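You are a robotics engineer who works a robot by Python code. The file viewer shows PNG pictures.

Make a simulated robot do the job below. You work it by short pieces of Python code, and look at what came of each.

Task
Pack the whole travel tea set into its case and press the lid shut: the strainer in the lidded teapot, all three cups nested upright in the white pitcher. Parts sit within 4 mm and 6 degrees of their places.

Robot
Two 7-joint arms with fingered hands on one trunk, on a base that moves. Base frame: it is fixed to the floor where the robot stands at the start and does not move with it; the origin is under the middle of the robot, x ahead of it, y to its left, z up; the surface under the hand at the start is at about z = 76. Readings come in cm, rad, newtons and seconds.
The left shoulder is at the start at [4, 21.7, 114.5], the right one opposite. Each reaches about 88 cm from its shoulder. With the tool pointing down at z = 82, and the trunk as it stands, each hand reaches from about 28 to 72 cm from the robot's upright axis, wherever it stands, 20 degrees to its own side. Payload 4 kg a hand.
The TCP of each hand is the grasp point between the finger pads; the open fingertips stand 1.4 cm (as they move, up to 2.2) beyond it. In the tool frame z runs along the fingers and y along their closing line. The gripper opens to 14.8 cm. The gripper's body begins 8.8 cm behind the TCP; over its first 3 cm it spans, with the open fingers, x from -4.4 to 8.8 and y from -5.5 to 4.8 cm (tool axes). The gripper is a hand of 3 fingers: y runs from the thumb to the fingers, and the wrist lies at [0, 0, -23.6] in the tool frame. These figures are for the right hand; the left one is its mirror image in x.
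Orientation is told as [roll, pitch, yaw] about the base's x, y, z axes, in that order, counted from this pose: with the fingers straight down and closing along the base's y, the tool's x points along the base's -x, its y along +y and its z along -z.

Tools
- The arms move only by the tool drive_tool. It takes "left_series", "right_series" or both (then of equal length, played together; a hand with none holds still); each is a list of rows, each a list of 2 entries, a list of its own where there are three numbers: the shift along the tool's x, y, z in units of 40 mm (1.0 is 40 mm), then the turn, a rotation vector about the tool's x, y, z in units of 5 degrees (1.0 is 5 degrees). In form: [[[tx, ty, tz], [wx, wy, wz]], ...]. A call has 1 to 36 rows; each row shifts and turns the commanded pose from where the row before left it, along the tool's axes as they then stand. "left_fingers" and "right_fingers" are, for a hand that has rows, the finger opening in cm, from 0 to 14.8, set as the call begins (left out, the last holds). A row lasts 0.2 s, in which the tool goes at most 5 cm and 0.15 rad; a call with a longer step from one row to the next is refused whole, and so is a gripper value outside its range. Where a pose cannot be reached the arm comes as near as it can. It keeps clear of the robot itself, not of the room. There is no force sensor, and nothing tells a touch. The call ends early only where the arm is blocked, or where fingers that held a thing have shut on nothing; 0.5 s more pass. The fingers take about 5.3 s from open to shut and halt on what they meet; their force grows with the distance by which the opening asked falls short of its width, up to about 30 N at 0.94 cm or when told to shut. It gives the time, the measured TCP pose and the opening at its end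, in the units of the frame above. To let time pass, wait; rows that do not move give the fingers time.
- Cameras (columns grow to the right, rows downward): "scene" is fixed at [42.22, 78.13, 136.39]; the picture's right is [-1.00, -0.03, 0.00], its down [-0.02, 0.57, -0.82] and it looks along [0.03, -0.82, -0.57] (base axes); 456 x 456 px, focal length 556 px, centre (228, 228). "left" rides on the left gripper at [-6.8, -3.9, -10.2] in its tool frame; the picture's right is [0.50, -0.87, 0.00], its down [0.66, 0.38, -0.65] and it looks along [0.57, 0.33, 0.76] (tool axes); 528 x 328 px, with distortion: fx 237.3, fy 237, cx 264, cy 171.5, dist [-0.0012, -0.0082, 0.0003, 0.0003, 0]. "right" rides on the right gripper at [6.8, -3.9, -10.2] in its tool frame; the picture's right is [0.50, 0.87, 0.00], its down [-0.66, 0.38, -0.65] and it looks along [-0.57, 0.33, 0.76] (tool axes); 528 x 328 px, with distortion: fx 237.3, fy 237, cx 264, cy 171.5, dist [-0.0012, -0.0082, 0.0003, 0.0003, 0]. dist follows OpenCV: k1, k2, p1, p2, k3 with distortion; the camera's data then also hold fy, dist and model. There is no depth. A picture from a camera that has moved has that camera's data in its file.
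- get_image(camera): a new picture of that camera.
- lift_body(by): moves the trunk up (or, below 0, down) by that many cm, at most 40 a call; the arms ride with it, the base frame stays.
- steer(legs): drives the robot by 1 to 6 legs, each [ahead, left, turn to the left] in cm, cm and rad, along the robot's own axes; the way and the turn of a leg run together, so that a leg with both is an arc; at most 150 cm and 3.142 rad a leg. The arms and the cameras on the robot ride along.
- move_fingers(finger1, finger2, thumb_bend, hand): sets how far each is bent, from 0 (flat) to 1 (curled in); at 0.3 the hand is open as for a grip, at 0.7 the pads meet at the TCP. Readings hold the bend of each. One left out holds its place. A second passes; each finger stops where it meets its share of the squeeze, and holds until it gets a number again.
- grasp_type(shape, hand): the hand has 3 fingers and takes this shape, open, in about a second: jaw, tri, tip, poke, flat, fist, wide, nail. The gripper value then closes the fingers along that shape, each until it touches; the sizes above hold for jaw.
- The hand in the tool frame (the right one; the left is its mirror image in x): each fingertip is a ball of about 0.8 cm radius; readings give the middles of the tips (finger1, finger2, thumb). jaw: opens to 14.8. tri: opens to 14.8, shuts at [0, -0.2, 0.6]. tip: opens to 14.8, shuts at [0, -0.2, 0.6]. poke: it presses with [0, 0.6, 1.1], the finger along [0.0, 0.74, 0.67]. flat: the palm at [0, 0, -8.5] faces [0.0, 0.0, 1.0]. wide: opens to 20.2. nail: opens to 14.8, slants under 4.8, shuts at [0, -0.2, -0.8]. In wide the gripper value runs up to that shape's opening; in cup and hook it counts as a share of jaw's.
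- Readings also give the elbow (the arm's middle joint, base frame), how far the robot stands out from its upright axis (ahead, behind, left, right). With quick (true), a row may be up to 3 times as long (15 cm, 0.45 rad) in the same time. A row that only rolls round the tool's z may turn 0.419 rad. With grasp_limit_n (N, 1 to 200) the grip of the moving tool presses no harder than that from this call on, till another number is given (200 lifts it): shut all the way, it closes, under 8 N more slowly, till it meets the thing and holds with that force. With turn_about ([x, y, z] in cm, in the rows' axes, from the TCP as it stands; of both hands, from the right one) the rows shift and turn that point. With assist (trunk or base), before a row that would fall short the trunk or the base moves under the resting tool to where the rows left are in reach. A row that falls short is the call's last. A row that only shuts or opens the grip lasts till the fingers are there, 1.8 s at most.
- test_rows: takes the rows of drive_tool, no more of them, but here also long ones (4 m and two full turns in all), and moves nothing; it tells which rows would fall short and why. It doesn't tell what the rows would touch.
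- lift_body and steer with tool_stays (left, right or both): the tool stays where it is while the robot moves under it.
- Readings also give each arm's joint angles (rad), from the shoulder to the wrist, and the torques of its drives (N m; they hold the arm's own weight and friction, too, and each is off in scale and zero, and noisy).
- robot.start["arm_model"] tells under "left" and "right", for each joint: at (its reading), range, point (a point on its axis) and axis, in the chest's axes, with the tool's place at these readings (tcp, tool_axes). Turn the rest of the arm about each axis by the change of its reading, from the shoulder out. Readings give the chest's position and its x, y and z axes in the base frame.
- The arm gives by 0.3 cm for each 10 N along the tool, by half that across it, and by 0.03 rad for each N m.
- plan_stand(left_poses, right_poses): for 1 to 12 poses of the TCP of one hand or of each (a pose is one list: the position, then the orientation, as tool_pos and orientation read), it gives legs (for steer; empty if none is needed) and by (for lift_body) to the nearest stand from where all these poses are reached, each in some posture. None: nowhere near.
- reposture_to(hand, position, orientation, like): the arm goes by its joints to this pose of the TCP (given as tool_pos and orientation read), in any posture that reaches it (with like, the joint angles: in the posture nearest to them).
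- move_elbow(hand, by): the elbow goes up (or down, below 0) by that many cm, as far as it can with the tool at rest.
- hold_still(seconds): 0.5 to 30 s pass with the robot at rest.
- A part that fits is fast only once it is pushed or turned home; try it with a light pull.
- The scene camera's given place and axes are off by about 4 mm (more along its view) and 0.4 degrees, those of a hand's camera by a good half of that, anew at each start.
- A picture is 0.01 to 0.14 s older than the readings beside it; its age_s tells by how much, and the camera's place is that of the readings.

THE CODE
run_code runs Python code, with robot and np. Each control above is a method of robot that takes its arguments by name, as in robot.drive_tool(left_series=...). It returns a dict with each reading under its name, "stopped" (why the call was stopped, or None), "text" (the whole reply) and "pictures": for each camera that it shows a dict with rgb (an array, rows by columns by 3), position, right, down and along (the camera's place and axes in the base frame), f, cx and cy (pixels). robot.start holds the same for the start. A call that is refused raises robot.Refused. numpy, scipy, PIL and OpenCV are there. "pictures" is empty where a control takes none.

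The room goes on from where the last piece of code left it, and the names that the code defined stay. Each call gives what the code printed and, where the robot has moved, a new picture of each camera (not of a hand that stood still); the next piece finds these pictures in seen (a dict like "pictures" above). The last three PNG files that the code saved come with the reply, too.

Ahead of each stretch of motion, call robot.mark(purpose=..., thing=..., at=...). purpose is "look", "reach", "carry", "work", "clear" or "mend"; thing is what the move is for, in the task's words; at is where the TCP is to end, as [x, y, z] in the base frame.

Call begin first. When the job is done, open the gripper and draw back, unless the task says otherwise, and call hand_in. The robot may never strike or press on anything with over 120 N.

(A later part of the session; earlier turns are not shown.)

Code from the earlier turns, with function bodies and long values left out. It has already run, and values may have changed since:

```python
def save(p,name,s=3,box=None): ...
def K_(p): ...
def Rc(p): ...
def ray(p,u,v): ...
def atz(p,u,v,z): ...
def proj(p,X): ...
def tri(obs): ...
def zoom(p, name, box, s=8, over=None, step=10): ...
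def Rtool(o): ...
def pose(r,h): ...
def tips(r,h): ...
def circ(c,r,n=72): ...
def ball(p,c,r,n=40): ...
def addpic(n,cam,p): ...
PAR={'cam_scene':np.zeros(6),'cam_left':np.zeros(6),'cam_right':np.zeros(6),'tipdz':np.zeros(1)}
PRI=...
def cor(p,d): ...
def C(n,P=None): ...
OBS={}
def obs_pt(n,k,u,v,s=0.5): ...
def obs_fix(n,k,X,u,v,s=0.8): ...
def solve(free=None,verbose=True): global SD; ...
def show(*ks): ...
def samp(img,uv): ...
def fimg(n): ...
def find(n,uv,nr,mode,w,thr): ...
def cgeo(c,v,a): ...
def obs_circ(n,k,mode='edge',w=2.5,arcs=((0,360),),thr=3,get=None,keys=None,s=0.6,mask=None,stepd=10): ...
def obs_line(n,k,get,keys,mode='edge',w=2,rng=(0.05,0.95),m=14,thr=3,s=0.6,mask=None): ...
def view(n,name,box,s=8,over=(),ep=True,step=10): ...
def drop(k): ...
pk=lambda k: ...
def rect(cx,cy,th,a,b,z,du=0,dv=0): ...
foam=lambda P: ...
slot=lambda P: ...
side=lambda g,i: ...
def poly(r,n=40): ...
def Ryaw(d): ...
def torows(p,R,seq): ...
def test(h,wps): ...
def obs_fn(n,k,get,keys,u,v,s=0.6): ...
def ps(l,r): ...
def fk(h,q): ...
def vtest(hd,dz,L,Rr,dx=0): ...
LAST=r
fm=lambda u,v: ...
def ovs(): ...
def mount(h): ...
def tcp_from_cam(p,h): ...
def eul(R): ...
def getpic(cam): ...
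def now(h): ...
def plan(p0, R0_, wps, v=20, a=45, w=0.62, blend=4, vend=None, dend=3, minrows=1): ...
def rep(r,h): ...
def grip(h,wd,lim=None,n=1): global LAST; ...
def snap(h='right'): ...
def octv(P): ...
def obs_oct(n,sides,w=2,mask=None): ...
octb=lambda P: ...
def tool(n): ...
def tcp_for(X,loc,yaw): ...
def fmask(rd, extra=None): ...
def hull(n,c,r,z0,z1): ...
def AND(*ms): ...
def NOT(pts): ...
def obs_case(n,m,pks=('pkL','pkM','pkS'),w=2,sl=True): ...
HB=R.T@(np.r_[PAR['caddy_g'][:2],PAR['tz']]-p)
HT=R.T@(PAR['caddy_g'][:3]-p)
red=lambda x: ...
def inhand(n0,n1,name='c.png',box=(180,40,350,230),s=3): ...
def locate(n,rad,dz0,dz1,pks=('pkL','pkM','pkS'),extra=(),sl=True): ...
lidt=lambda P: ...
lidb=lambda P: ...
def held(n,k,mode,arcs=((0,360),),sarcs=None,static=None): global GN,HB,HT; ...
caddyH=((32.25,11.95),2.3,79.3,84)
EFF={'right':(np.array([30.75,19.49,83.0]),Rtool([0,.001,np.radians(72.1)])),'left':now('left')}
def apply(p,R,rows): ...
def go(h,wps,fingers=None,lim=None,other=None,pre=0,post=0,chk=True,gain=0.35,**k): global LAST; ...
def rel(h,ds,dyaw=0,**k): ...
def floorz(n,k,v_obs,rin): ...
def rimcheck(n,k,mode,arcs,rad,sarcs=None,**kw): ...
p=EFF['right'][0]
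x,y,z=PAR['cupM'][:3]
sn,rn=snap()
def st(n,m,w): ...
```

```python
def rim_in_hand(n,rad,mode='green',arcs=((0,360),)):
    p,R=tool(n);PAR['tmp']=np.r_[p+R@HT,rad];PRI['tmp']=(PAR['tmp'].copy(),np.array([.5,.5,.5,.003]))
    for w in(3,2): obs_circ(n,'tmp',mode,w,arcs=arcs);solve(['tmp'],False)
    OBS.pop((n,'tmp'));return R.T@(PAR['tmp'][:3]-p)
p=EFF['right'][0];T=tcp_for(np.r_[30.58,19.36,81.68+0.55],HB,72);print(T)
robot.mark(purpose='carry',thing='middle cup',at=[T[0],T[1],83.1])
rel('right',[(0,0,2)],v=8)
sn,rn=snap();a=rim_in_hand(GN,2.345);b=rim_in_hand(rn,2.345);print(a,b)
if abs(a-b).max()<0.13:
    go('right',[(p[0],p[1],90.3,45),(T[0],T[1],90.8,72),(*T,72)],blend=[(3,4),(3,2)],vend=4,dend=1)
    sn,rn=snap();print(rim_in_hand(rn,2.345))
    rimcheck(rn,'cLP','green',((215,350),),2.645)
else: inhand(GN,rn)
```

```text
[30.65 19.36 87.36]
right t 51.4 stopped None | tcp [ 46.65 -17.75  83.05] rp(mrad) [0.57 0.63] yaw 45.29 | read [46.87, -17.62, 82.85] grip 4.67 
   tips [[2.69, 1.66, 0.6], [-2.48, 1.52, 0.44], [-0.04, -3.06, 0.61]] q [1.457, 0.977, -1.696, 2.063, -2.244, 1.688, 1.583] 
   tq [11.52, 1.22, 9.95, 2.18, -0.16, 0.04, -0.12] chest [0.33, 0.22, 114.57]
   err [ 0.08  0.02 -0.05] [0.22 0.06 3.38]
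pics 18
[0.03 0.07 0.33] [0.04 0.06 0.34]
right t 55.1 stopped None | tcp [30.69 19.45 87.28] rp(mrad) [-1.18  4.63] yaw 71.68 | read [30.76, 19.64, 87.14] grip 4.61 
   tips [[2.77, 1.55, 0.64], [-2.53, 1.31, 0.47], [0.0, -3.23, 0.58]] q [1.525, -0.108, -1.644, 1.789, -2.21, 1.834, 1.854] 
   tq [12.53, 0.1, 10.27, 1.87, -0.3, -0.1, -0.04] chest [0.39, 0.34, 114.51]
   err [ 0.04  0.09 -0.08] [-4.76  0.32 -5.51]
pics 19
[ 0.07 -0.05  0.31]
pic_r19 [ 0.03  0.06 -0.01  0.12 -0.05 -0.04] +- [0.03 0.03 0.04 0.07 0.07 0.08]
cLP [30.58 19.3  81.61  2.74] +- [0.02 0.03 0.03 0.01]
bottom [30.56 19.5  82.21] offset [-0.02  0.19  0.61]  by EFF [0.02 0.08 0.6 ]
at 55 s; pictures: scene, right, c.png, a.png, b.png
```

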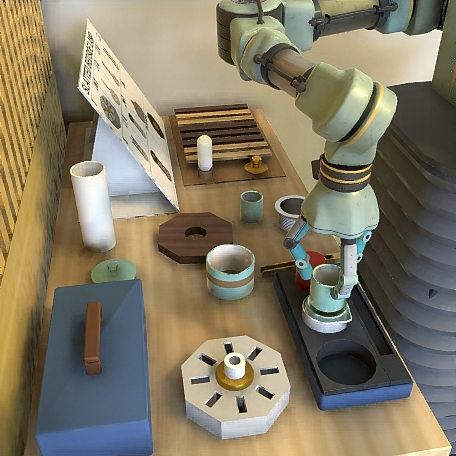

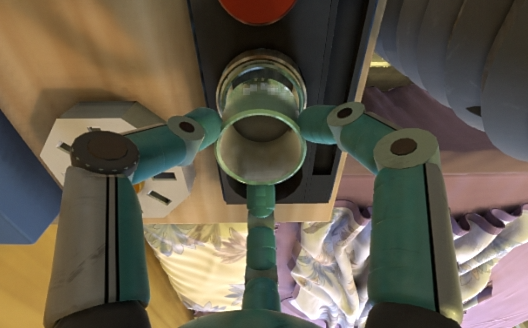

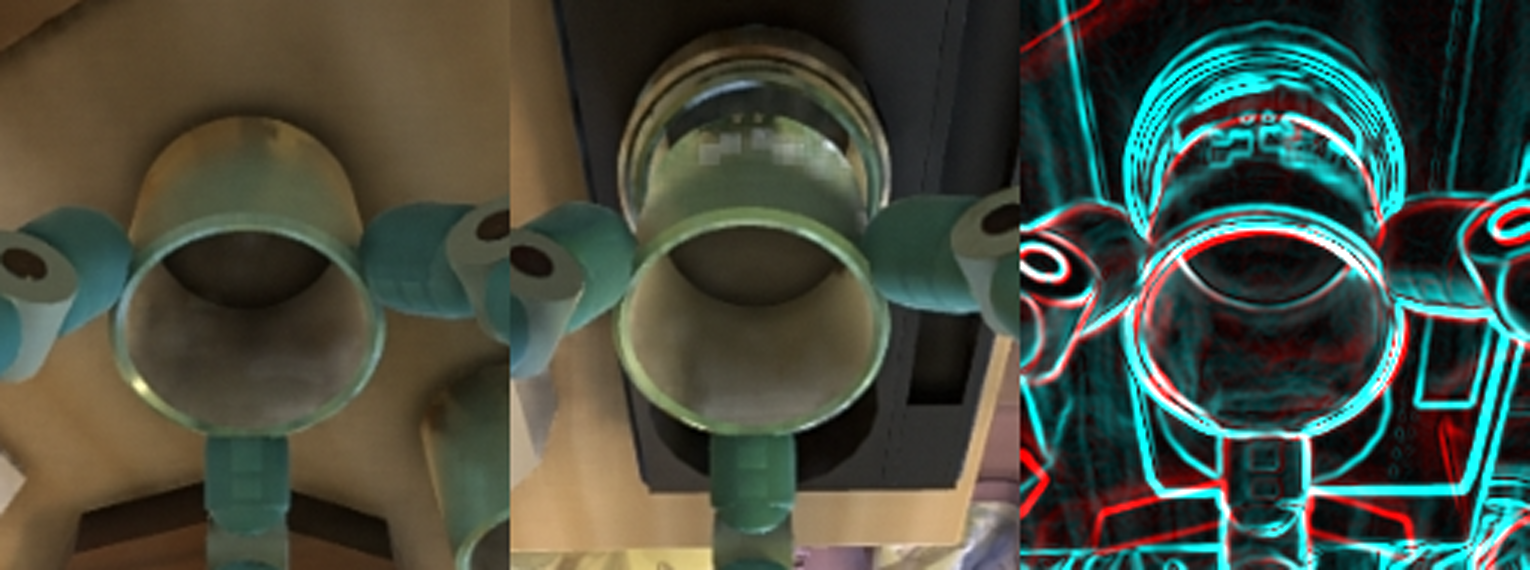

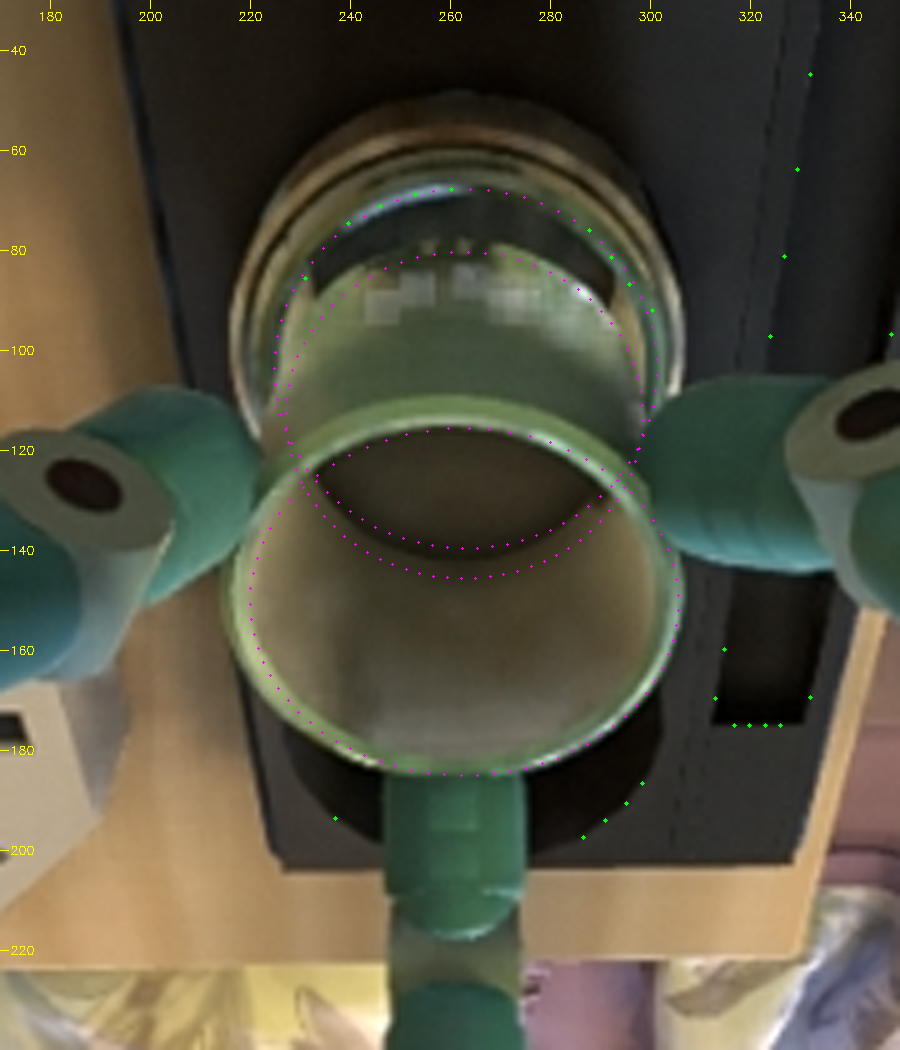

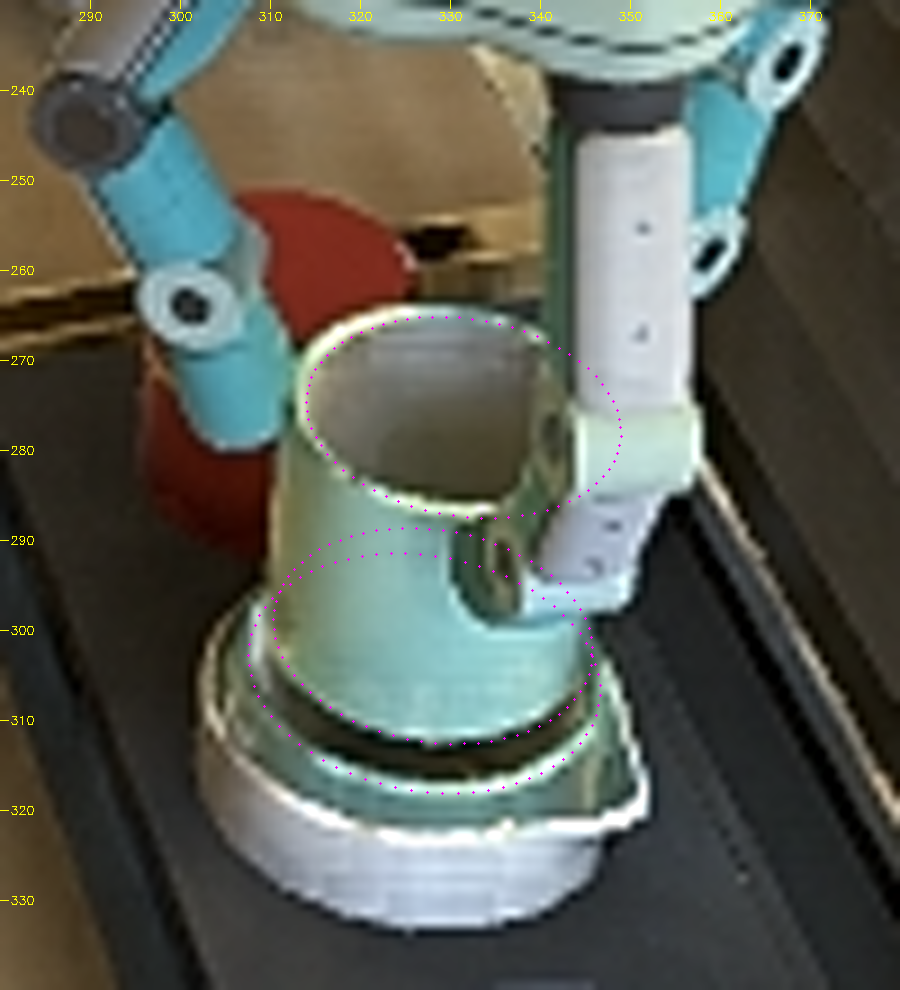

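```python
OBS.pop(('r19','cLP'))
rel('right',[(-0.03,-0.09,-0.4),(-0.04,-0.09,-1.8)],v=3,blend=.1)
sn,rn=snap();inhand('r19',rn);print(rim_in_hand(rn,2.345))
```

```text
right t 56.5 stopped None | tcp [30.65 19.25 85.62] rp(mrad) [-0.48  3.46] yaw 71.75 | read [30.75, 19.41, 85.52] grip 4.64 
   tips [[2.81, 1.34, 0.59], [-2.53, 1.31, 0.47], [0.0, -3.23, 0.58]] q [1.496, -0.105, -1.67, 1.787, -2.232, 1.813, 1.862] 
   tq [12.71, -0.08, 10.33, 2.32, -0.19, -0.04, -0.04] chest [0.39, 0.33, 114.51]
   err [ 0.03 -0.05  0.09] [-1.77  0.51 -2.37]
pics 20
[ 0.05 -0.05  0.37]
at 57 s; pictures: scene, right, c.png
```

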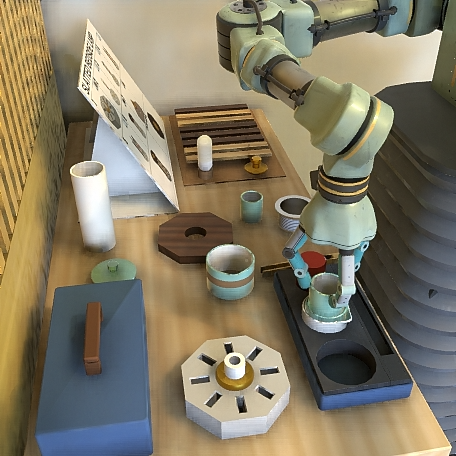

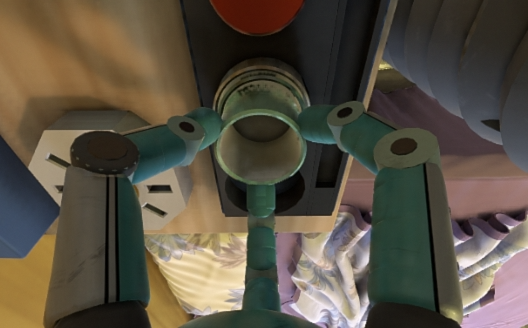

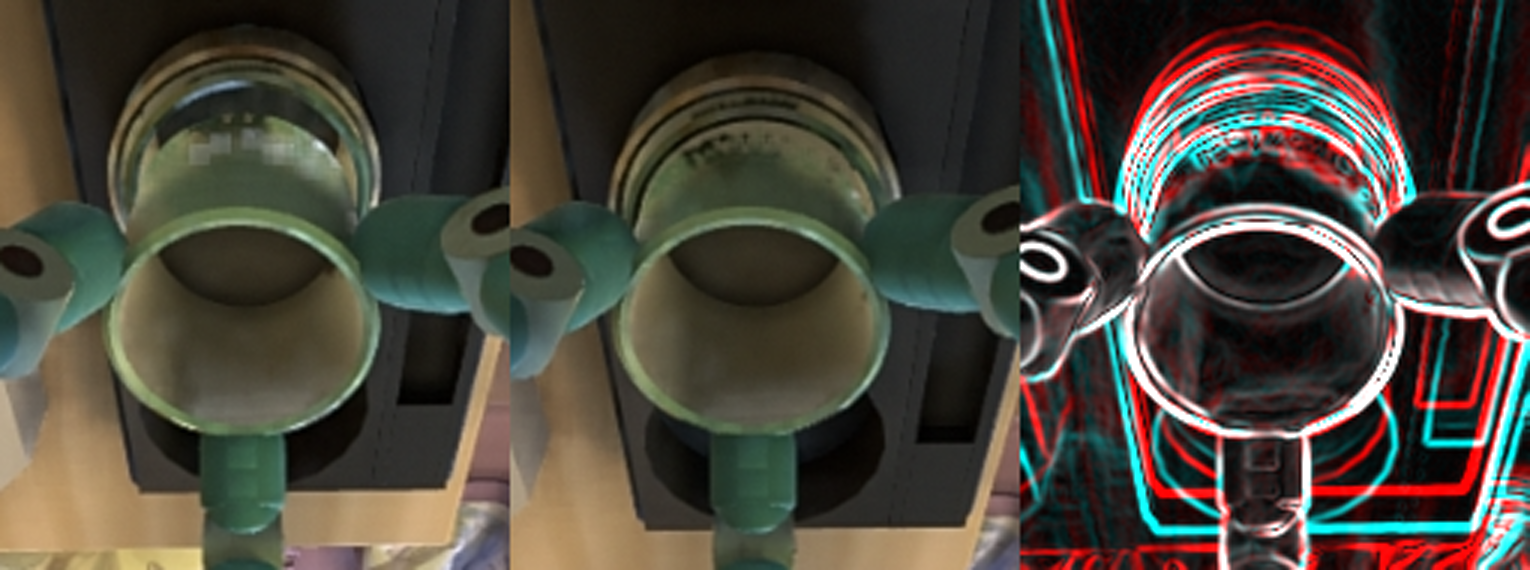

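```python
rel('right',[(-0.02,0.0,83.02-EFF['right'][0][2])],v=4)
robot.mark(purpose='clear',thing='middle cup',at=[30.6,19.3,87])
grip('right',5.5)
x,y,z=PAR['cupS'][:3];p=EFF['right'][0]
robot.mark(purpose='reach',thing='small cup',at=[x,y,z+0.3])
go('right',[(p[0],p[1],88.5,72),(x,y,87.5,72),(x,y,83.6,72)],blend=[(2.5,5),(6,2.5)],vend=6,dend=1)
sn,rn=snap()
for w in(4,2):
    obs_circ(rn,'cupS','green',w);obs_circ(rn,'pot','green',w*.7,arcs=((150,400),),mask=fmask(LAST));obs_circ(rn,'str','down',w,mask=fmask(LAST));solve(['pic_'+rn],False)
solve();show('cam_right','pic_'+rn,'cupS','str','pot')
PAR['cMP']=np.r_[30.62,19.27,82.2,2.345];PRI['cMP']=(PAR['cMP'].copy(),np.array([.15,.15,.15,.02]))
for w in(2,1.3): obs_circ(sn,'cMP','green',w);solve(['cMP'],False)
show('cMP')
view(rn,'a.png',(100,30,528,328),3,[ovs()[i] for i in(2,3,7)],step=50)
view(sn,'b.png',(280,240,380,340),9,[circ(PAR['cMP'],2.345)])
```

```text
right t 57.8 stopped None | tcp [30.65 19.32 83.14] rp(mrad) [-1.31  3.82] yaw 71.65 | read [30.78, 19.42, 82.96] grip 4.62 
   tips [[2.81, 1.34, 0.59], [-2.54, 1.45, 0.48], [0.0, -3.23, 0.58]] q [1.45, -0.103, -1.709, 1.77, -2.267, 1.78, 1.869] 
   tq [12.46, -0.77, 9.93, 2.04, -0.28, -0.05, -0.04] chest [0.39, 0.34, 114.51]
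   err [0.04 0.04 0.12] [-1.75 -0.35 -3.31]
right t 59.0 stopped None | tcp [30.62 19.34 83.09] rp(mrad) [-1.16  3.93] yaw 71.67 | read [30.75, 19.43, 82.91] grip 5.41 
   tips [[3.09, 1.69, 0.67], [-2.98, 1.67, 0.56], [0.01, -3.62, 0.66]] q [1.45, -0.105, -1.709, 1.77, -2.267, 1.778, 1.869] 
   tq [12.98, -0.36, 10.18, 2.34, -0.19, -0.02, -0.09] chest [0.39, 0.33, 114.52]
right t 61.9 stopped None | tcp [41.18 -9.89 83.52] rp(mrad) [ 4.75 -1.81] yaw 72.15 | read [41.39, -9.78, 83.32] grip 5.42 
   tips [[3.09, 1.69, 0.67], [-2.98, 1.67, 0.56], [0.01, -3.62, 0.66]] q [1.511, 0.784, -1.773, 2.215, -2.262, 1.674, 1.468] 
   tq [11.18, 0.46, 8.85, 2.7, -0.32, -0.1, -0.05] chest [0.22, 0.23, 114.52]
   err [-0.09  0.06 -0.08] [3.18 3.96 2.67]
pics 21
poor: {('s0', 'tip1'): 2.0, ('l0', 'slot0'): 2.0, ('r7', 'pot'): 1.5}
cam_right [ 0.19 -0.05  0.03 -0.05  0.24 -0.44] +- [0.03 0.03 0.03 0.05 0.05 0.05]
pic_r21 [-0.05 -0.08  0.01 -0.12  0.09 -0.01] +- [0.03 0.03 0.03 0.07 0.07 0.07]
cupS [41.26 -9.97 80.97  1.96] +- [0.03 0.03 0.04 0.01]
str [33.23 -8.34 80.22  3.8 ] +- [0.04 0.04 0.04 0.02]
pot [44.56  9.48 81.49  3.63] +- [0.03 0.03 0.03 0.01]
cMP [30.71 19.22 82.23  2.34] +- [0.03 0.11 0.1  0.01]
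at 62 s; pictures: scene, right, a.png, b.png
```

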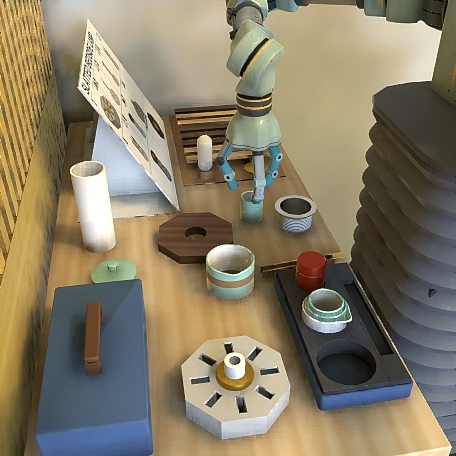

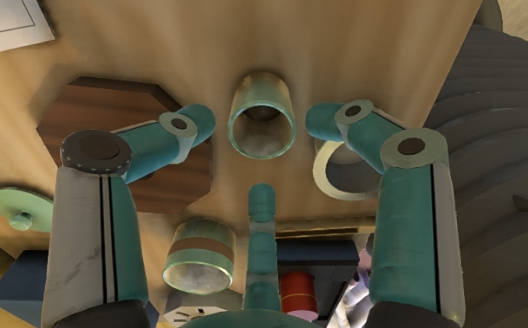

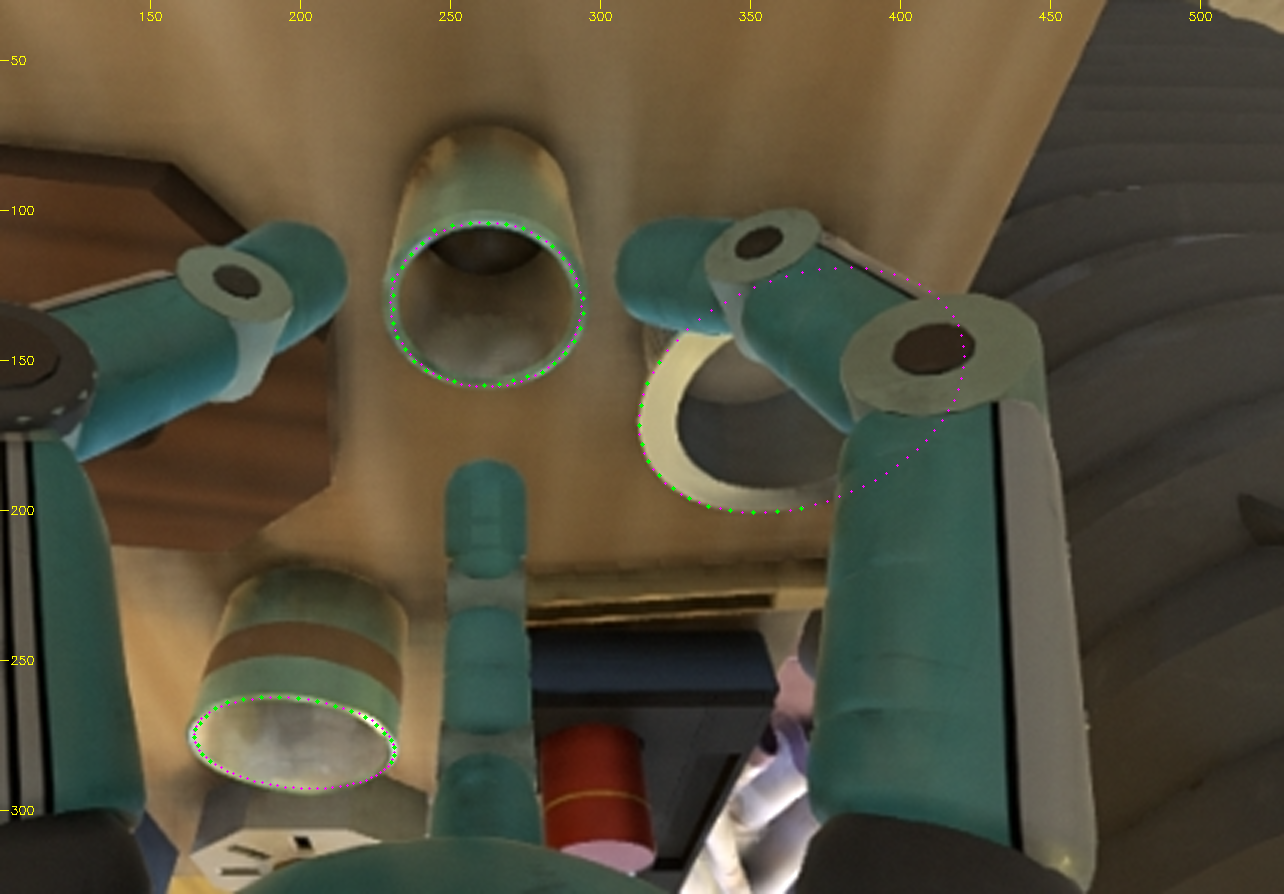

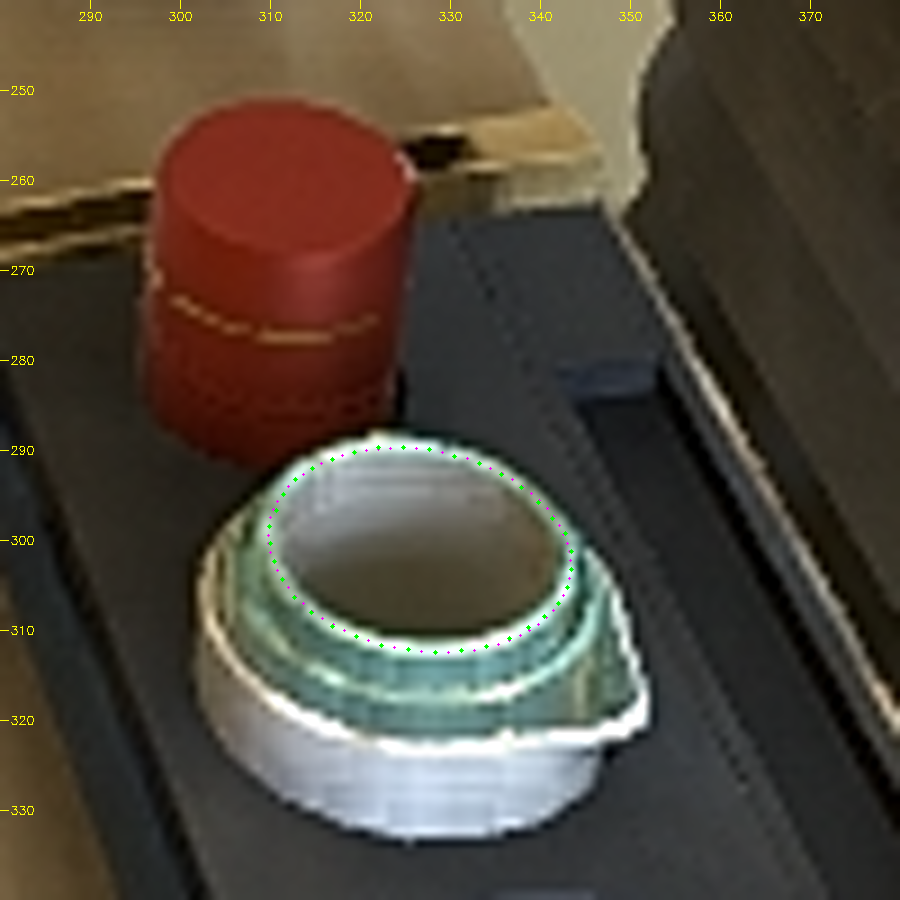

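```python
x,y,z=PAR['cupS'][:3]
go('right',[(x+0.03,y,z+0.24,72)],v=7,fingers=5.0)
grip('right',0,lim=7,n=2)
sn,rn=snap()
def st(n,m,w): obs_circ(n,'str','down',w,mask=m);obs_circ(n,'pot','green',w*.7,arcs=((150,400),),mask=m)
held(rn,'cupS','green',static=st)
assert 3.7<LAST['right_grip_width']<4.2 and HT[2]<0.4
p=EFF['right'][0];T=tcp_for(np.r_[30.68,19.24,82.23+0.55],HB,72);print(T)
robot.mark(purpose='carry',thing='small cup',at=[T[0],T[1],83.6])
go('right',[(p[0],p[1],90.8,72),(T[0],T[1],91,72),(*T,72)],blend=[(3,4),(3,2)],vend=4,dend=1)
sn,rn=snap();print(rim_in_hand(GN,1.96),rim_in_hand(rn,1.96))
rimcheck(rn,'cMP','green',((215,350),),2.26)
```

```text
right t 63.2 stopped None | tcp [41.44 -9.93 81.12] rp(mrad) [ 1.62 -2.69] yaw 72.14 | read [41.61, -9.95, 81.13] grip 5.01 
   tips [[2.94, 1.55, 0.49], [-2.9, 1.62, 0.67], [0.0, -3.32, 0.65]] q [1.478, 0.773, -1.815, 2.187, -2.293, 1.62, 1.489] 
   tq [11.39, 0.71, 8.95, 2.96, -0.33, -0.09, -0.04] chest [0.22, 0.23, 114.54]
   err [ 0.15  0.04 -0.09] [3.06 0.71 2.5 ]
right t 64.5 stopped None | tcp [41.43 -9.92 81.1 ] rp(mrad) [ 1.84 -2.75] yaw 72.15 | read [41.6, -9.94, 81.1] grip 3.76 
   tips [[2.5, 1.49, 0.53], [-2.17, 1.32, 0.48], [0.04, -2.44, 0.57]] q [1.478, 0.771, -1.815, 2.187, -2.293, 1.62, 1.489] 
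   tq [11.75, 1.16, 9.19, 3.05, -0.19, -0.01, -0.08] chest [0.22, 0.22, 114.54]
pics 22
cupS [41.26 -9.97 80.97  1.96] +- [ 0. -0.  0.  0.]
cupS_g [41.15 -9.91 80.98  1.96] +- [0.02 0.04 0.04 0.01]
pic_r22 [ 0.02  0.03  0.04 -0.05 -0.07 -0.04] +- [0.02 0.02 0.03 0.06 0.07 0.06]
in hand [0.09 0.21 5.1 ] [0.09 0.22 0.11]
[30.91 19.26 87.88]
right t 67.8 stopped None | tcp [31.04 19.31 87.78] rp(mrad) [-3.23  5.16] yaw 72.18 | read [31.27, 19.31, 87.66] grip 3.76 
   tips [[2.5, 1.49, 0.53], [-2.17, 1.32, 0.48], [0.04, -2.44, 0.57]] q [1.546, -0.096, -1.649, 1.791, -2.183, 1.82, 1.843] 
   tq [12.64, 0.19, 10.26, 1.72, -0.28, -0.09, -0.04] chest [0.29, 0.53, 114.47]
   err [ 0.13  0.05 -0.09] [-5.9  -1.49  3.1 ]
pics 23
[0.08 0.22 0.12] [0.11 0.25 0.14]
pic_r23 [-0.03  0.01  0.01  0.04  0.04  0.02] +- [0.03 0.03 0.04 0.07 0.07 0.07]
cMP [30.71 19.26 82.27  2.34] +- [0.02 0.03 0.03 0.01]
bottom [30.86 19.29 82.7 ] offset [0.14 0.03 0.43]  by EFF [ 0.02 -0.01  0.48]
at 68 s; pictures: scene, right, c.png, a.png, b.png
```

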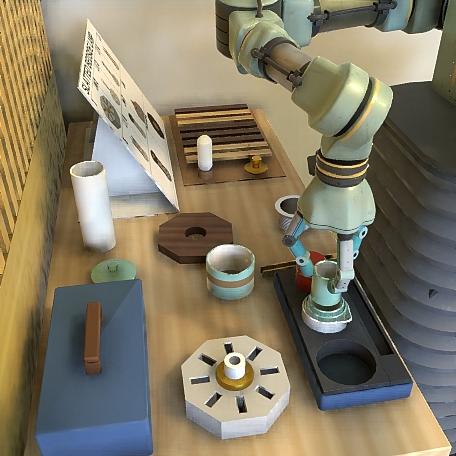

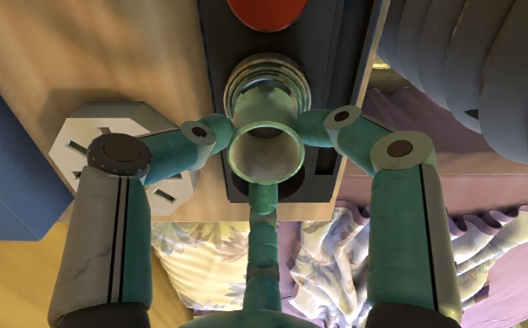

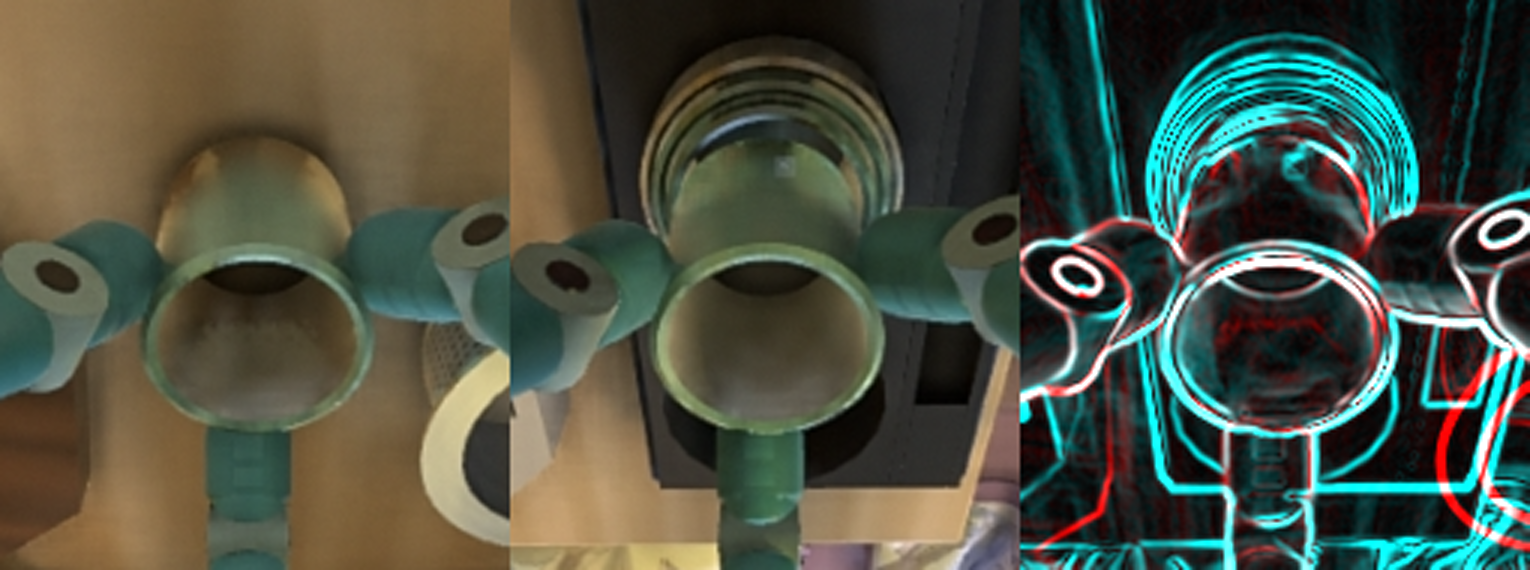

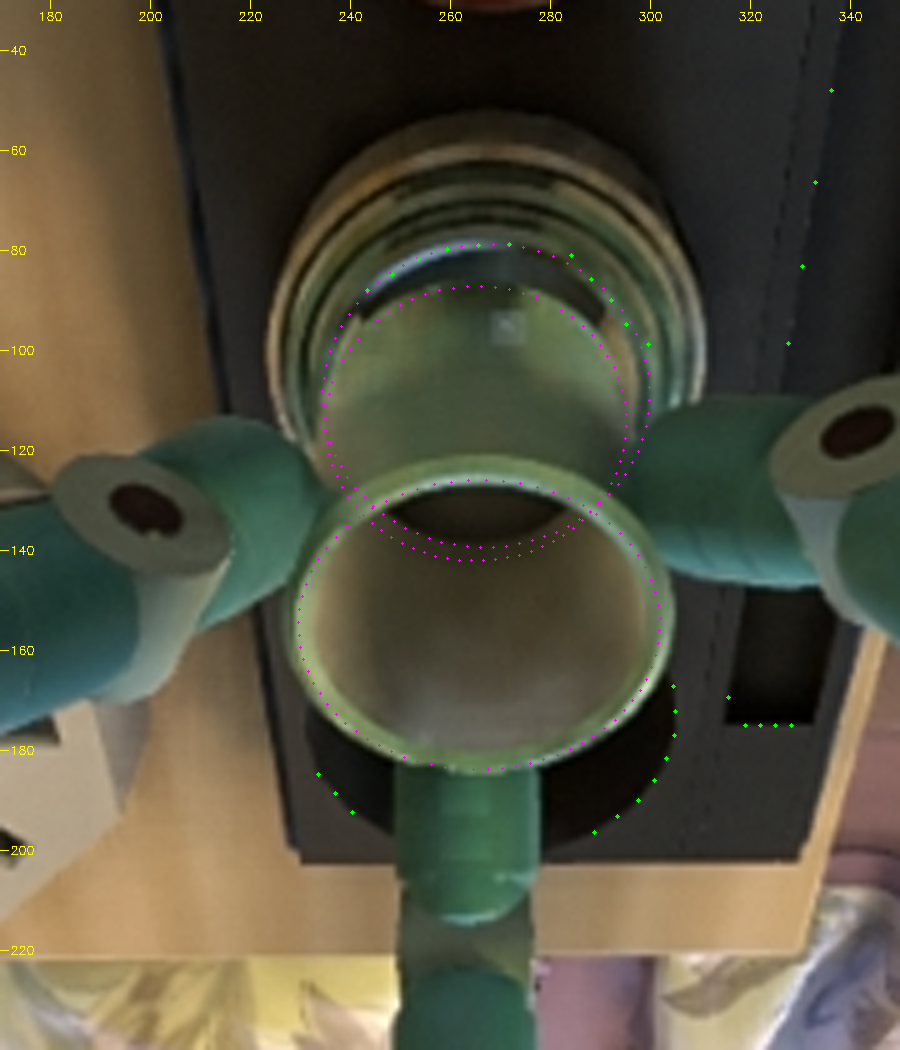

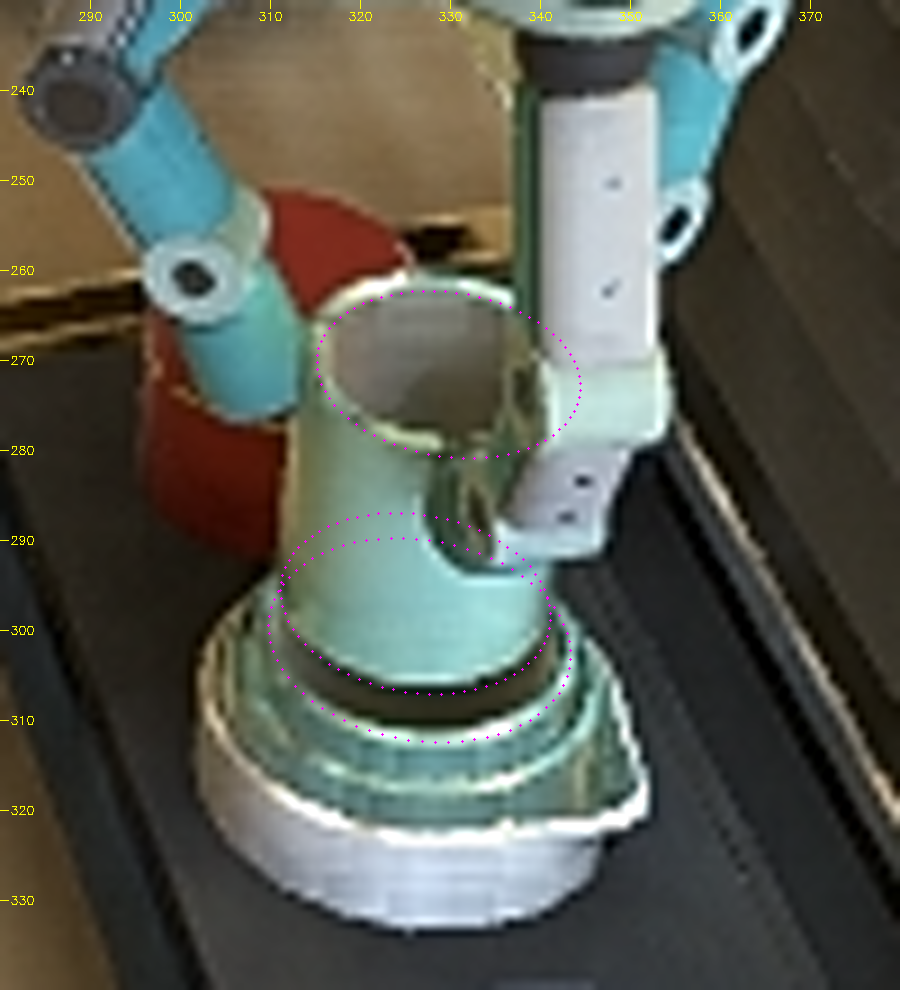

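```python
OBS.pop(('r23','cMP'))
a=rim_in_hand('r23',1.96)
rel('right',[(-0.08,-0.01,-0.3),(-0.09,-0.01,-1.7)],v=3,blend=.1)
sn,rn=snap();b=rim_in_hand(rn,1.96);print(a,b);inhand('r23',rn)
assert abs(a-b).max()<0.12 and LAST['right_joint torques'][4]>-0.6
rel('right',[(-0.02,0.0,83.6-EFF['right'][0][2])],v=4)
robot.mark(purpose='clear',thing='small cup',at=[30.8,19.3,87])
grip('right',4.9)
x,y,z=PAR['pot'][:3];p=EFF['right'][0]
robot.mark(purpose='reach',thing='teapot',at=[x,y,z-0.5])
go('right',[(p[0],p[1],87.5,72),(x,y,87.5,12),(x,y,84.3,12)],fingers=8.6,blend=[(2,4),(5,2.5)],vend=6,dend=1)
sn,rn=snap()
for w in(4,2):
    obs_circ(rn,'pot','green',w,arcs=((150,410),));obs_circ(rn,'plid','edge',w,mask=fmask(LAST));solve(['pic_'+rn],False)
solve();show('cam_right','pic_'+rn,'pot','pkL')
view(rn,'a.png',(100,0,528,328),3,[ovs()[i] for i in(3,6)],step=50)
view(sn,'b.png',(280,240,380,340),9)
```

```text
right t 69.1 stopped None | tcp [30.86 19.37 86.12] rp(mrad) [-1.54  4.01] yaw 72.00 | read [30.95, 19.32, 86.0] grip 3.84 
   tips [[2.46, 1.51, 0.5], [-2.17, 1.32, 0.48], [0.04, -2.44, 0.57]] q [1.517, -0.101, -1.674, 1.787, -2.21, 1.799, 1.857] 
   tq [12.57, -0.28, 10.11, 2.32, -0.29, -0.08, -0.03] chest [0.29, 0.53, 114.47]
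   err [-0.    0.09 -0.03] [-2.22  0.29 -1.14]
pics 24
[0.11 0.25 0.14] [0.04 0.27 0.22]
right t 70.2 stopped None | tcp [30.87 19.29 83.62] rp(mrad) [-1.44  4.89] yaw 72.14 | read [30.95, 19.42, 83.53] grip 3.85 
   tips [[2.46, 1.51, 0.5], [-2.17, 1.32, 0.48], [0.04, -2.44, 0.57]] q [1.471, -0.103, -1.71, 1.77, -2.243, 1.768, 1.864] 
   tq [12.38, -0.82, 9.83, 2.1, -0.31, -0.13, -0.03] chest [0.29, 0.53, 114.47]
   err [ 0.03 -0.01  0.02] [-2.25  0.56  1.75]
right t 71.5 stopped None | tcp [30.85 19.3  83.6 ] rp(mrad) [-1.46  4.14] yaw 72.17 | read [30.93, 19.43, 83.49] grip 4.84 
   tips [[2.82, 1.59, 0.63], [-2.82, 1.67, 0.58], [0.0, -3.24, 0.56]] q [1.471, -0.103, -1.712, 1.77, -2.244, 1.766, 1.864] 
   tq [12.74, 0.23, 10.21, 2.23, -0.19, -0.02, -0.09] chest [0.29, 0.53, 114.47]
right t 74.4 stopped None | tcp [44.53  9.52 84.2 ] rp(mrad) [2.06 2.09] yaw 12.05 | read [44.77, 9.53, 84.21] grip 8.6 
   tips [[4.39, 2.65, 0.53], [-4.36, 2.51, 0.6], [0.08, -5.11, 0.64]] q [1.417, 0.248, -1.578, 1.719, -2.325, 1.874, 2.45] 
   tq [14.21, 0.44, 9.89, 2.12, -0.26, -0.09, -0.08] chest [0.43, 0.38, 114.49]
   err [-0.03  0.05 -0.1 ] [1.58 2.47 0.9 ]
pics 25
poor: {('s0', 'tip1'): 2.1, ('l0', 'slot0'): 1.9, ('r7', 'pot'): 1.4}
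cam_right [ 0.19 -0.03  0.04 -0.08  0.23 -0.42] +- [0.03 0.03 0.03 0.05 0.05 0.05]
pic_r25 [-0.    0.05  0.03  0.02  0.01 -0.01] +- [0.02 0.03 0.03 0.07 0.07 0.07]
pot [44.55  9.49 81.5   3.64] +- [0.03 0.03 0.03 0.01]
pkL [28.75 27.77  3.87] +- [0.03 0.04 0.01]
at 74 s; pictures: scene, right, c.png, a.png, b.png
```

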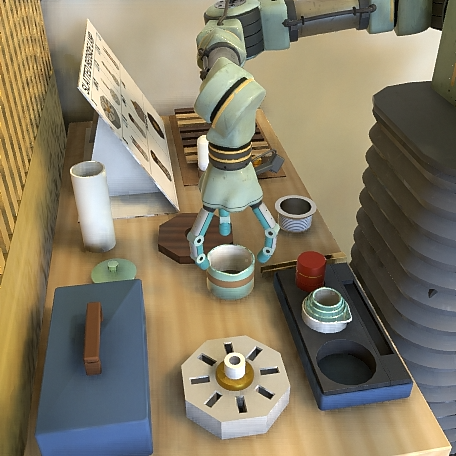

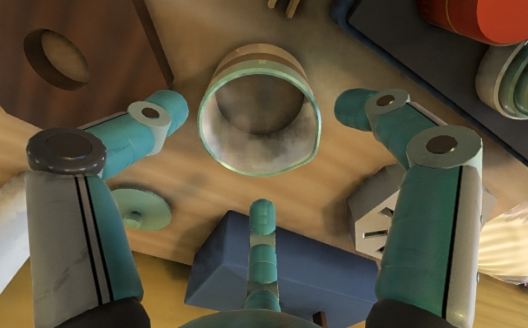

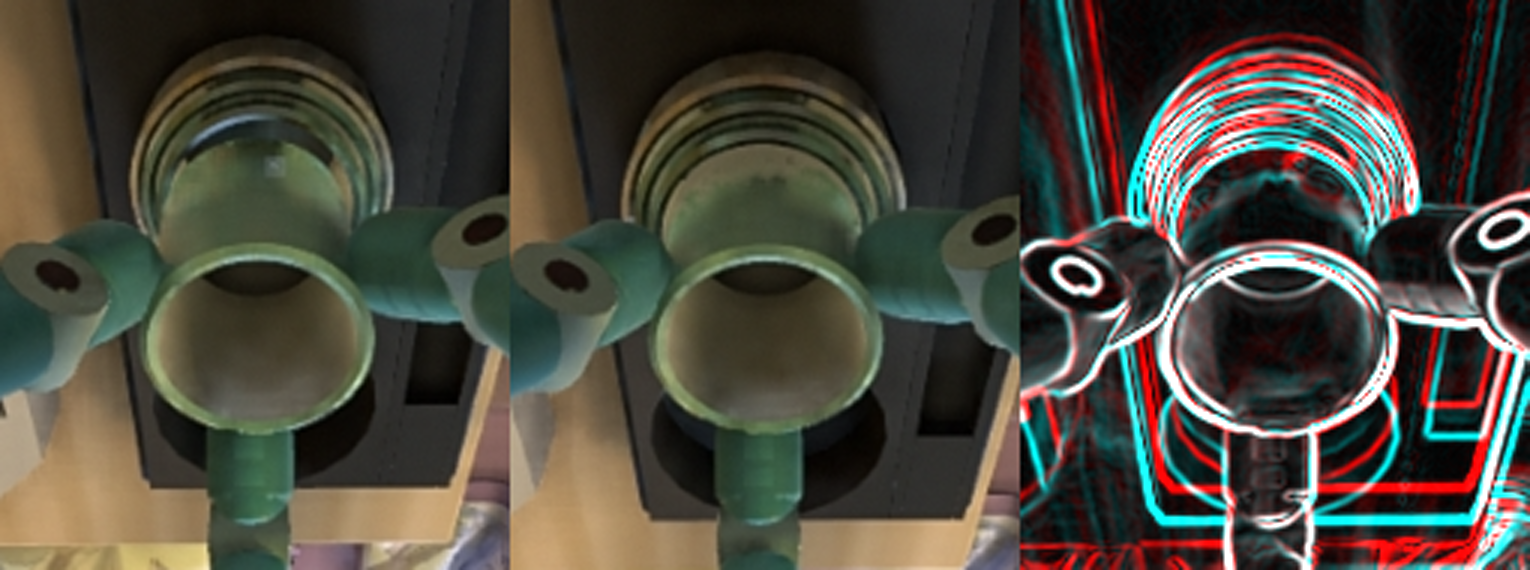

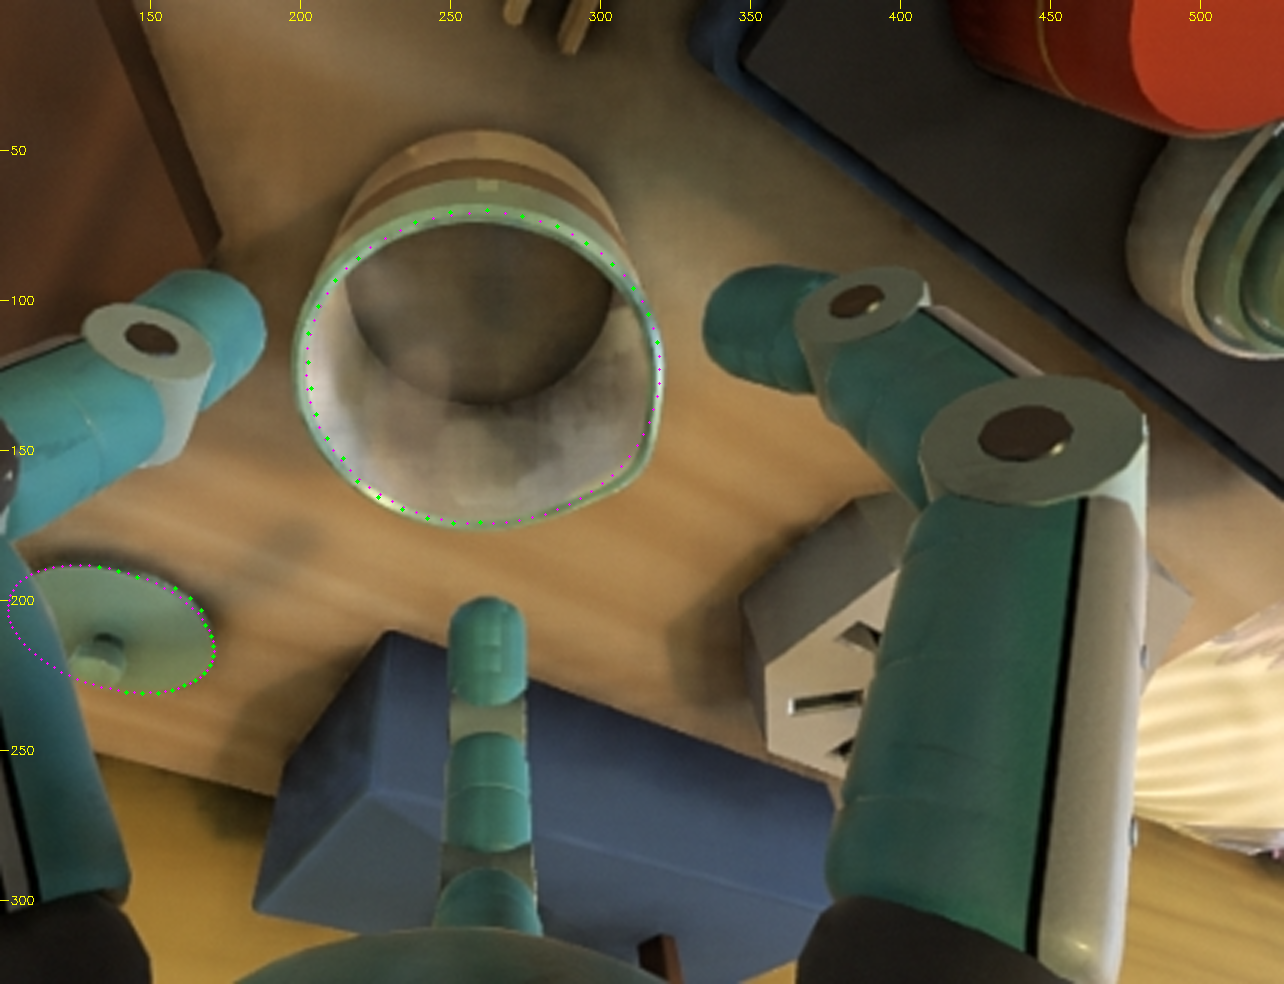

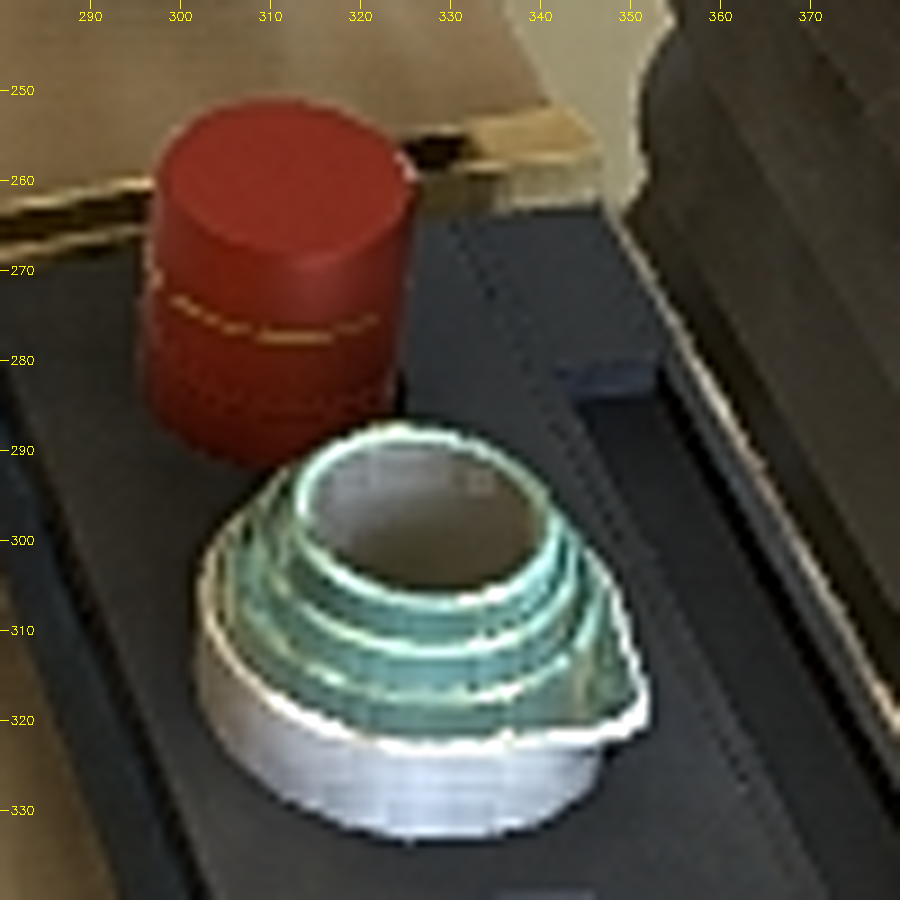

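```python
x,y,z=PAR['pot'][:3]
go('right',[(x,y,z-0.45,12)],v=7)
grip('right',0,lim=10,n=2)
sn,rn=snap()
def st(n,m,w): obs_circ(n,'plid','edge',w,mask=m);obs_oct(n,(6,7),w,mask=m)
held(rn,'pot','green',((150,410),),static=st)
assert 6.9<LAST['right_grip_width']<7.6
p=EFF['right'][0];T=tcp_for(np.r_[PAR['pkL'][:2],PAR['foamz']+0.6],HB,72);print(T)
robot.mark(purpose='carry',thing='teapot',at=[T[0],T[1],81.8])
go('right',[(p[0],p[1],89.5,12),(T[0],T[1],89.5,72),(*T,72)],blend=[(4,5),(3,2)],vend=4,dend=1.5)
sn,rn=snap();print(rim_in_hand(GN,3.64,arcs=((150,410),)),rim_in_hand(rn,3.64,arcs=((210,470),)))
cupsH=[(PAR['pitP'],4.2,79.3,81.2),(PAR['pitP'],2.6,81,83)]
m=locate(rn,4.1,-5,0.6,extra=[caddyH]+cupsH,pks=())
obs_oct(rn,range(8),2,mask=m);solve(['pic_'+rn],False);show('pic_'+rn)
p,R=tool(rn);print('bottom',p+R@HB,'by EFF',EFF['right'][0]+EFF['right'][1]@HB,'pocket',PAR['pkL']);inhand(GN,rn)
ov=ovs()[8:]+[circ(p+R@HT,3.64),circ(p+R@HB+[0,0,.4],3.76)]
view(rn,'a.png',(140,0,380,260),4,ov,step=20);view(sn,'b.png',(300,290,400,400),9,ov)
```

```text
right t 75.6 stopped None | tcp [44.56  9.61 80.97] rp(mrad) [1.14 1.51] yaw 12.11 | read [44.65, 9.58, 80.83] grip 8.6 
   tips [[4.39, 2.65, 0.53], [-4.36, 2.51, 0.6], [0.08, -5.11, 0.64]] q [1.358, 0.244, -1.602, 1.693, -2.363, 1.827, 2.457] 
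   tq [14.22, 0.29, 9.77, 3.28, -0.29, -0.1, -0.04] chest [0.43, 0.37, 114.49]
   err [ 0.01  0.13 -0.07] [0.8  1.71 1.98]
right t 77.0 stopped None | tcp [44.46  9.54 80.86] rp(mrad) [3.65 1.03] yaw 12.10 | read [44.7, 9.48, 80.83] grip 7.09 
   tips [[3.73, 2.04, 0.58], [-3.69, 2.18, 0.6], [-0.03, -4.35, 0.58]] q [1.358, 0.244, -1.602, 1.693, -2.363, 1.827, 2.457] 
   tq [15.05, -0.32, 10.6, 3.11, -0.14, 0.01, -0.1] chest [0.44, 0.38, 114.49]
pics 26
few r26 oct6
few r26 oct7
few r26 oct6
few r26 oct7
pot [44.55  9.49 81.5   3.64] +- [0. 0. 0. 0.]
pot_g [44.48  9.68 81.5   3.64] +- [0.04 0.03 0.03 0.01]
pic_r26 [-0.01  0.   -0.   -0.02  0.04  0.02] +- [0.03 0.03 0.04 0.07 0.07 0.08]
in hand [-0.05  0.14  4.88] [-0.04  0.15 -0.64]
[28.86 27.69 84.9 ]
right t 81.3 stopped None | tcp [28.8  27.6  84.68] rp(mrad) [ 2.37 -4.45] yaw 71.97 | read [29.05, 27.67, 84.62] grip 7.05 
   tips [[3.67, 2.13, 0.55], [-3.69, 2.18, 0.6], [-0.06, -4.31, 0.58]] q [1.492, -0.328, -1.696, 1.475, -2.182, 1.756, 1.798] 
   tq [12.97, 0.06, 10.77, 2.12, -0.21, -0.01, -0.08] chest [0.34, 0.41, 114.49]
   err [-0.06 -0.09 -0.22] [ 4.96  0.88 -0.54]
pics 27
[-0.05  0.16 -0.63] [-0.16  0.13 -0.65]
pic_r27 [-0.02 -0.01  0.01 -0.    0.03  0.02] +- [0.03 0.04 0.04 0.09 0.08 0.08]
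few r27 oct1
few r27 oct2
few r27 oct3
few r27 oct4
few r27 oct5
few r27 oct6
few r27 oct7
pic_r27 [-0.04  0.06 -0.    0.06  0.04  0.07] +- [0.03 0.02 0.04 0.08 0.08 0.08]
bottom [28.72 27.78 79.85] by EFF [28.72 27.75 79.94] pocket [28.75 27.77  3.87]
at 81 s; pictures: scene, right, c.png, a.png, b.png
```

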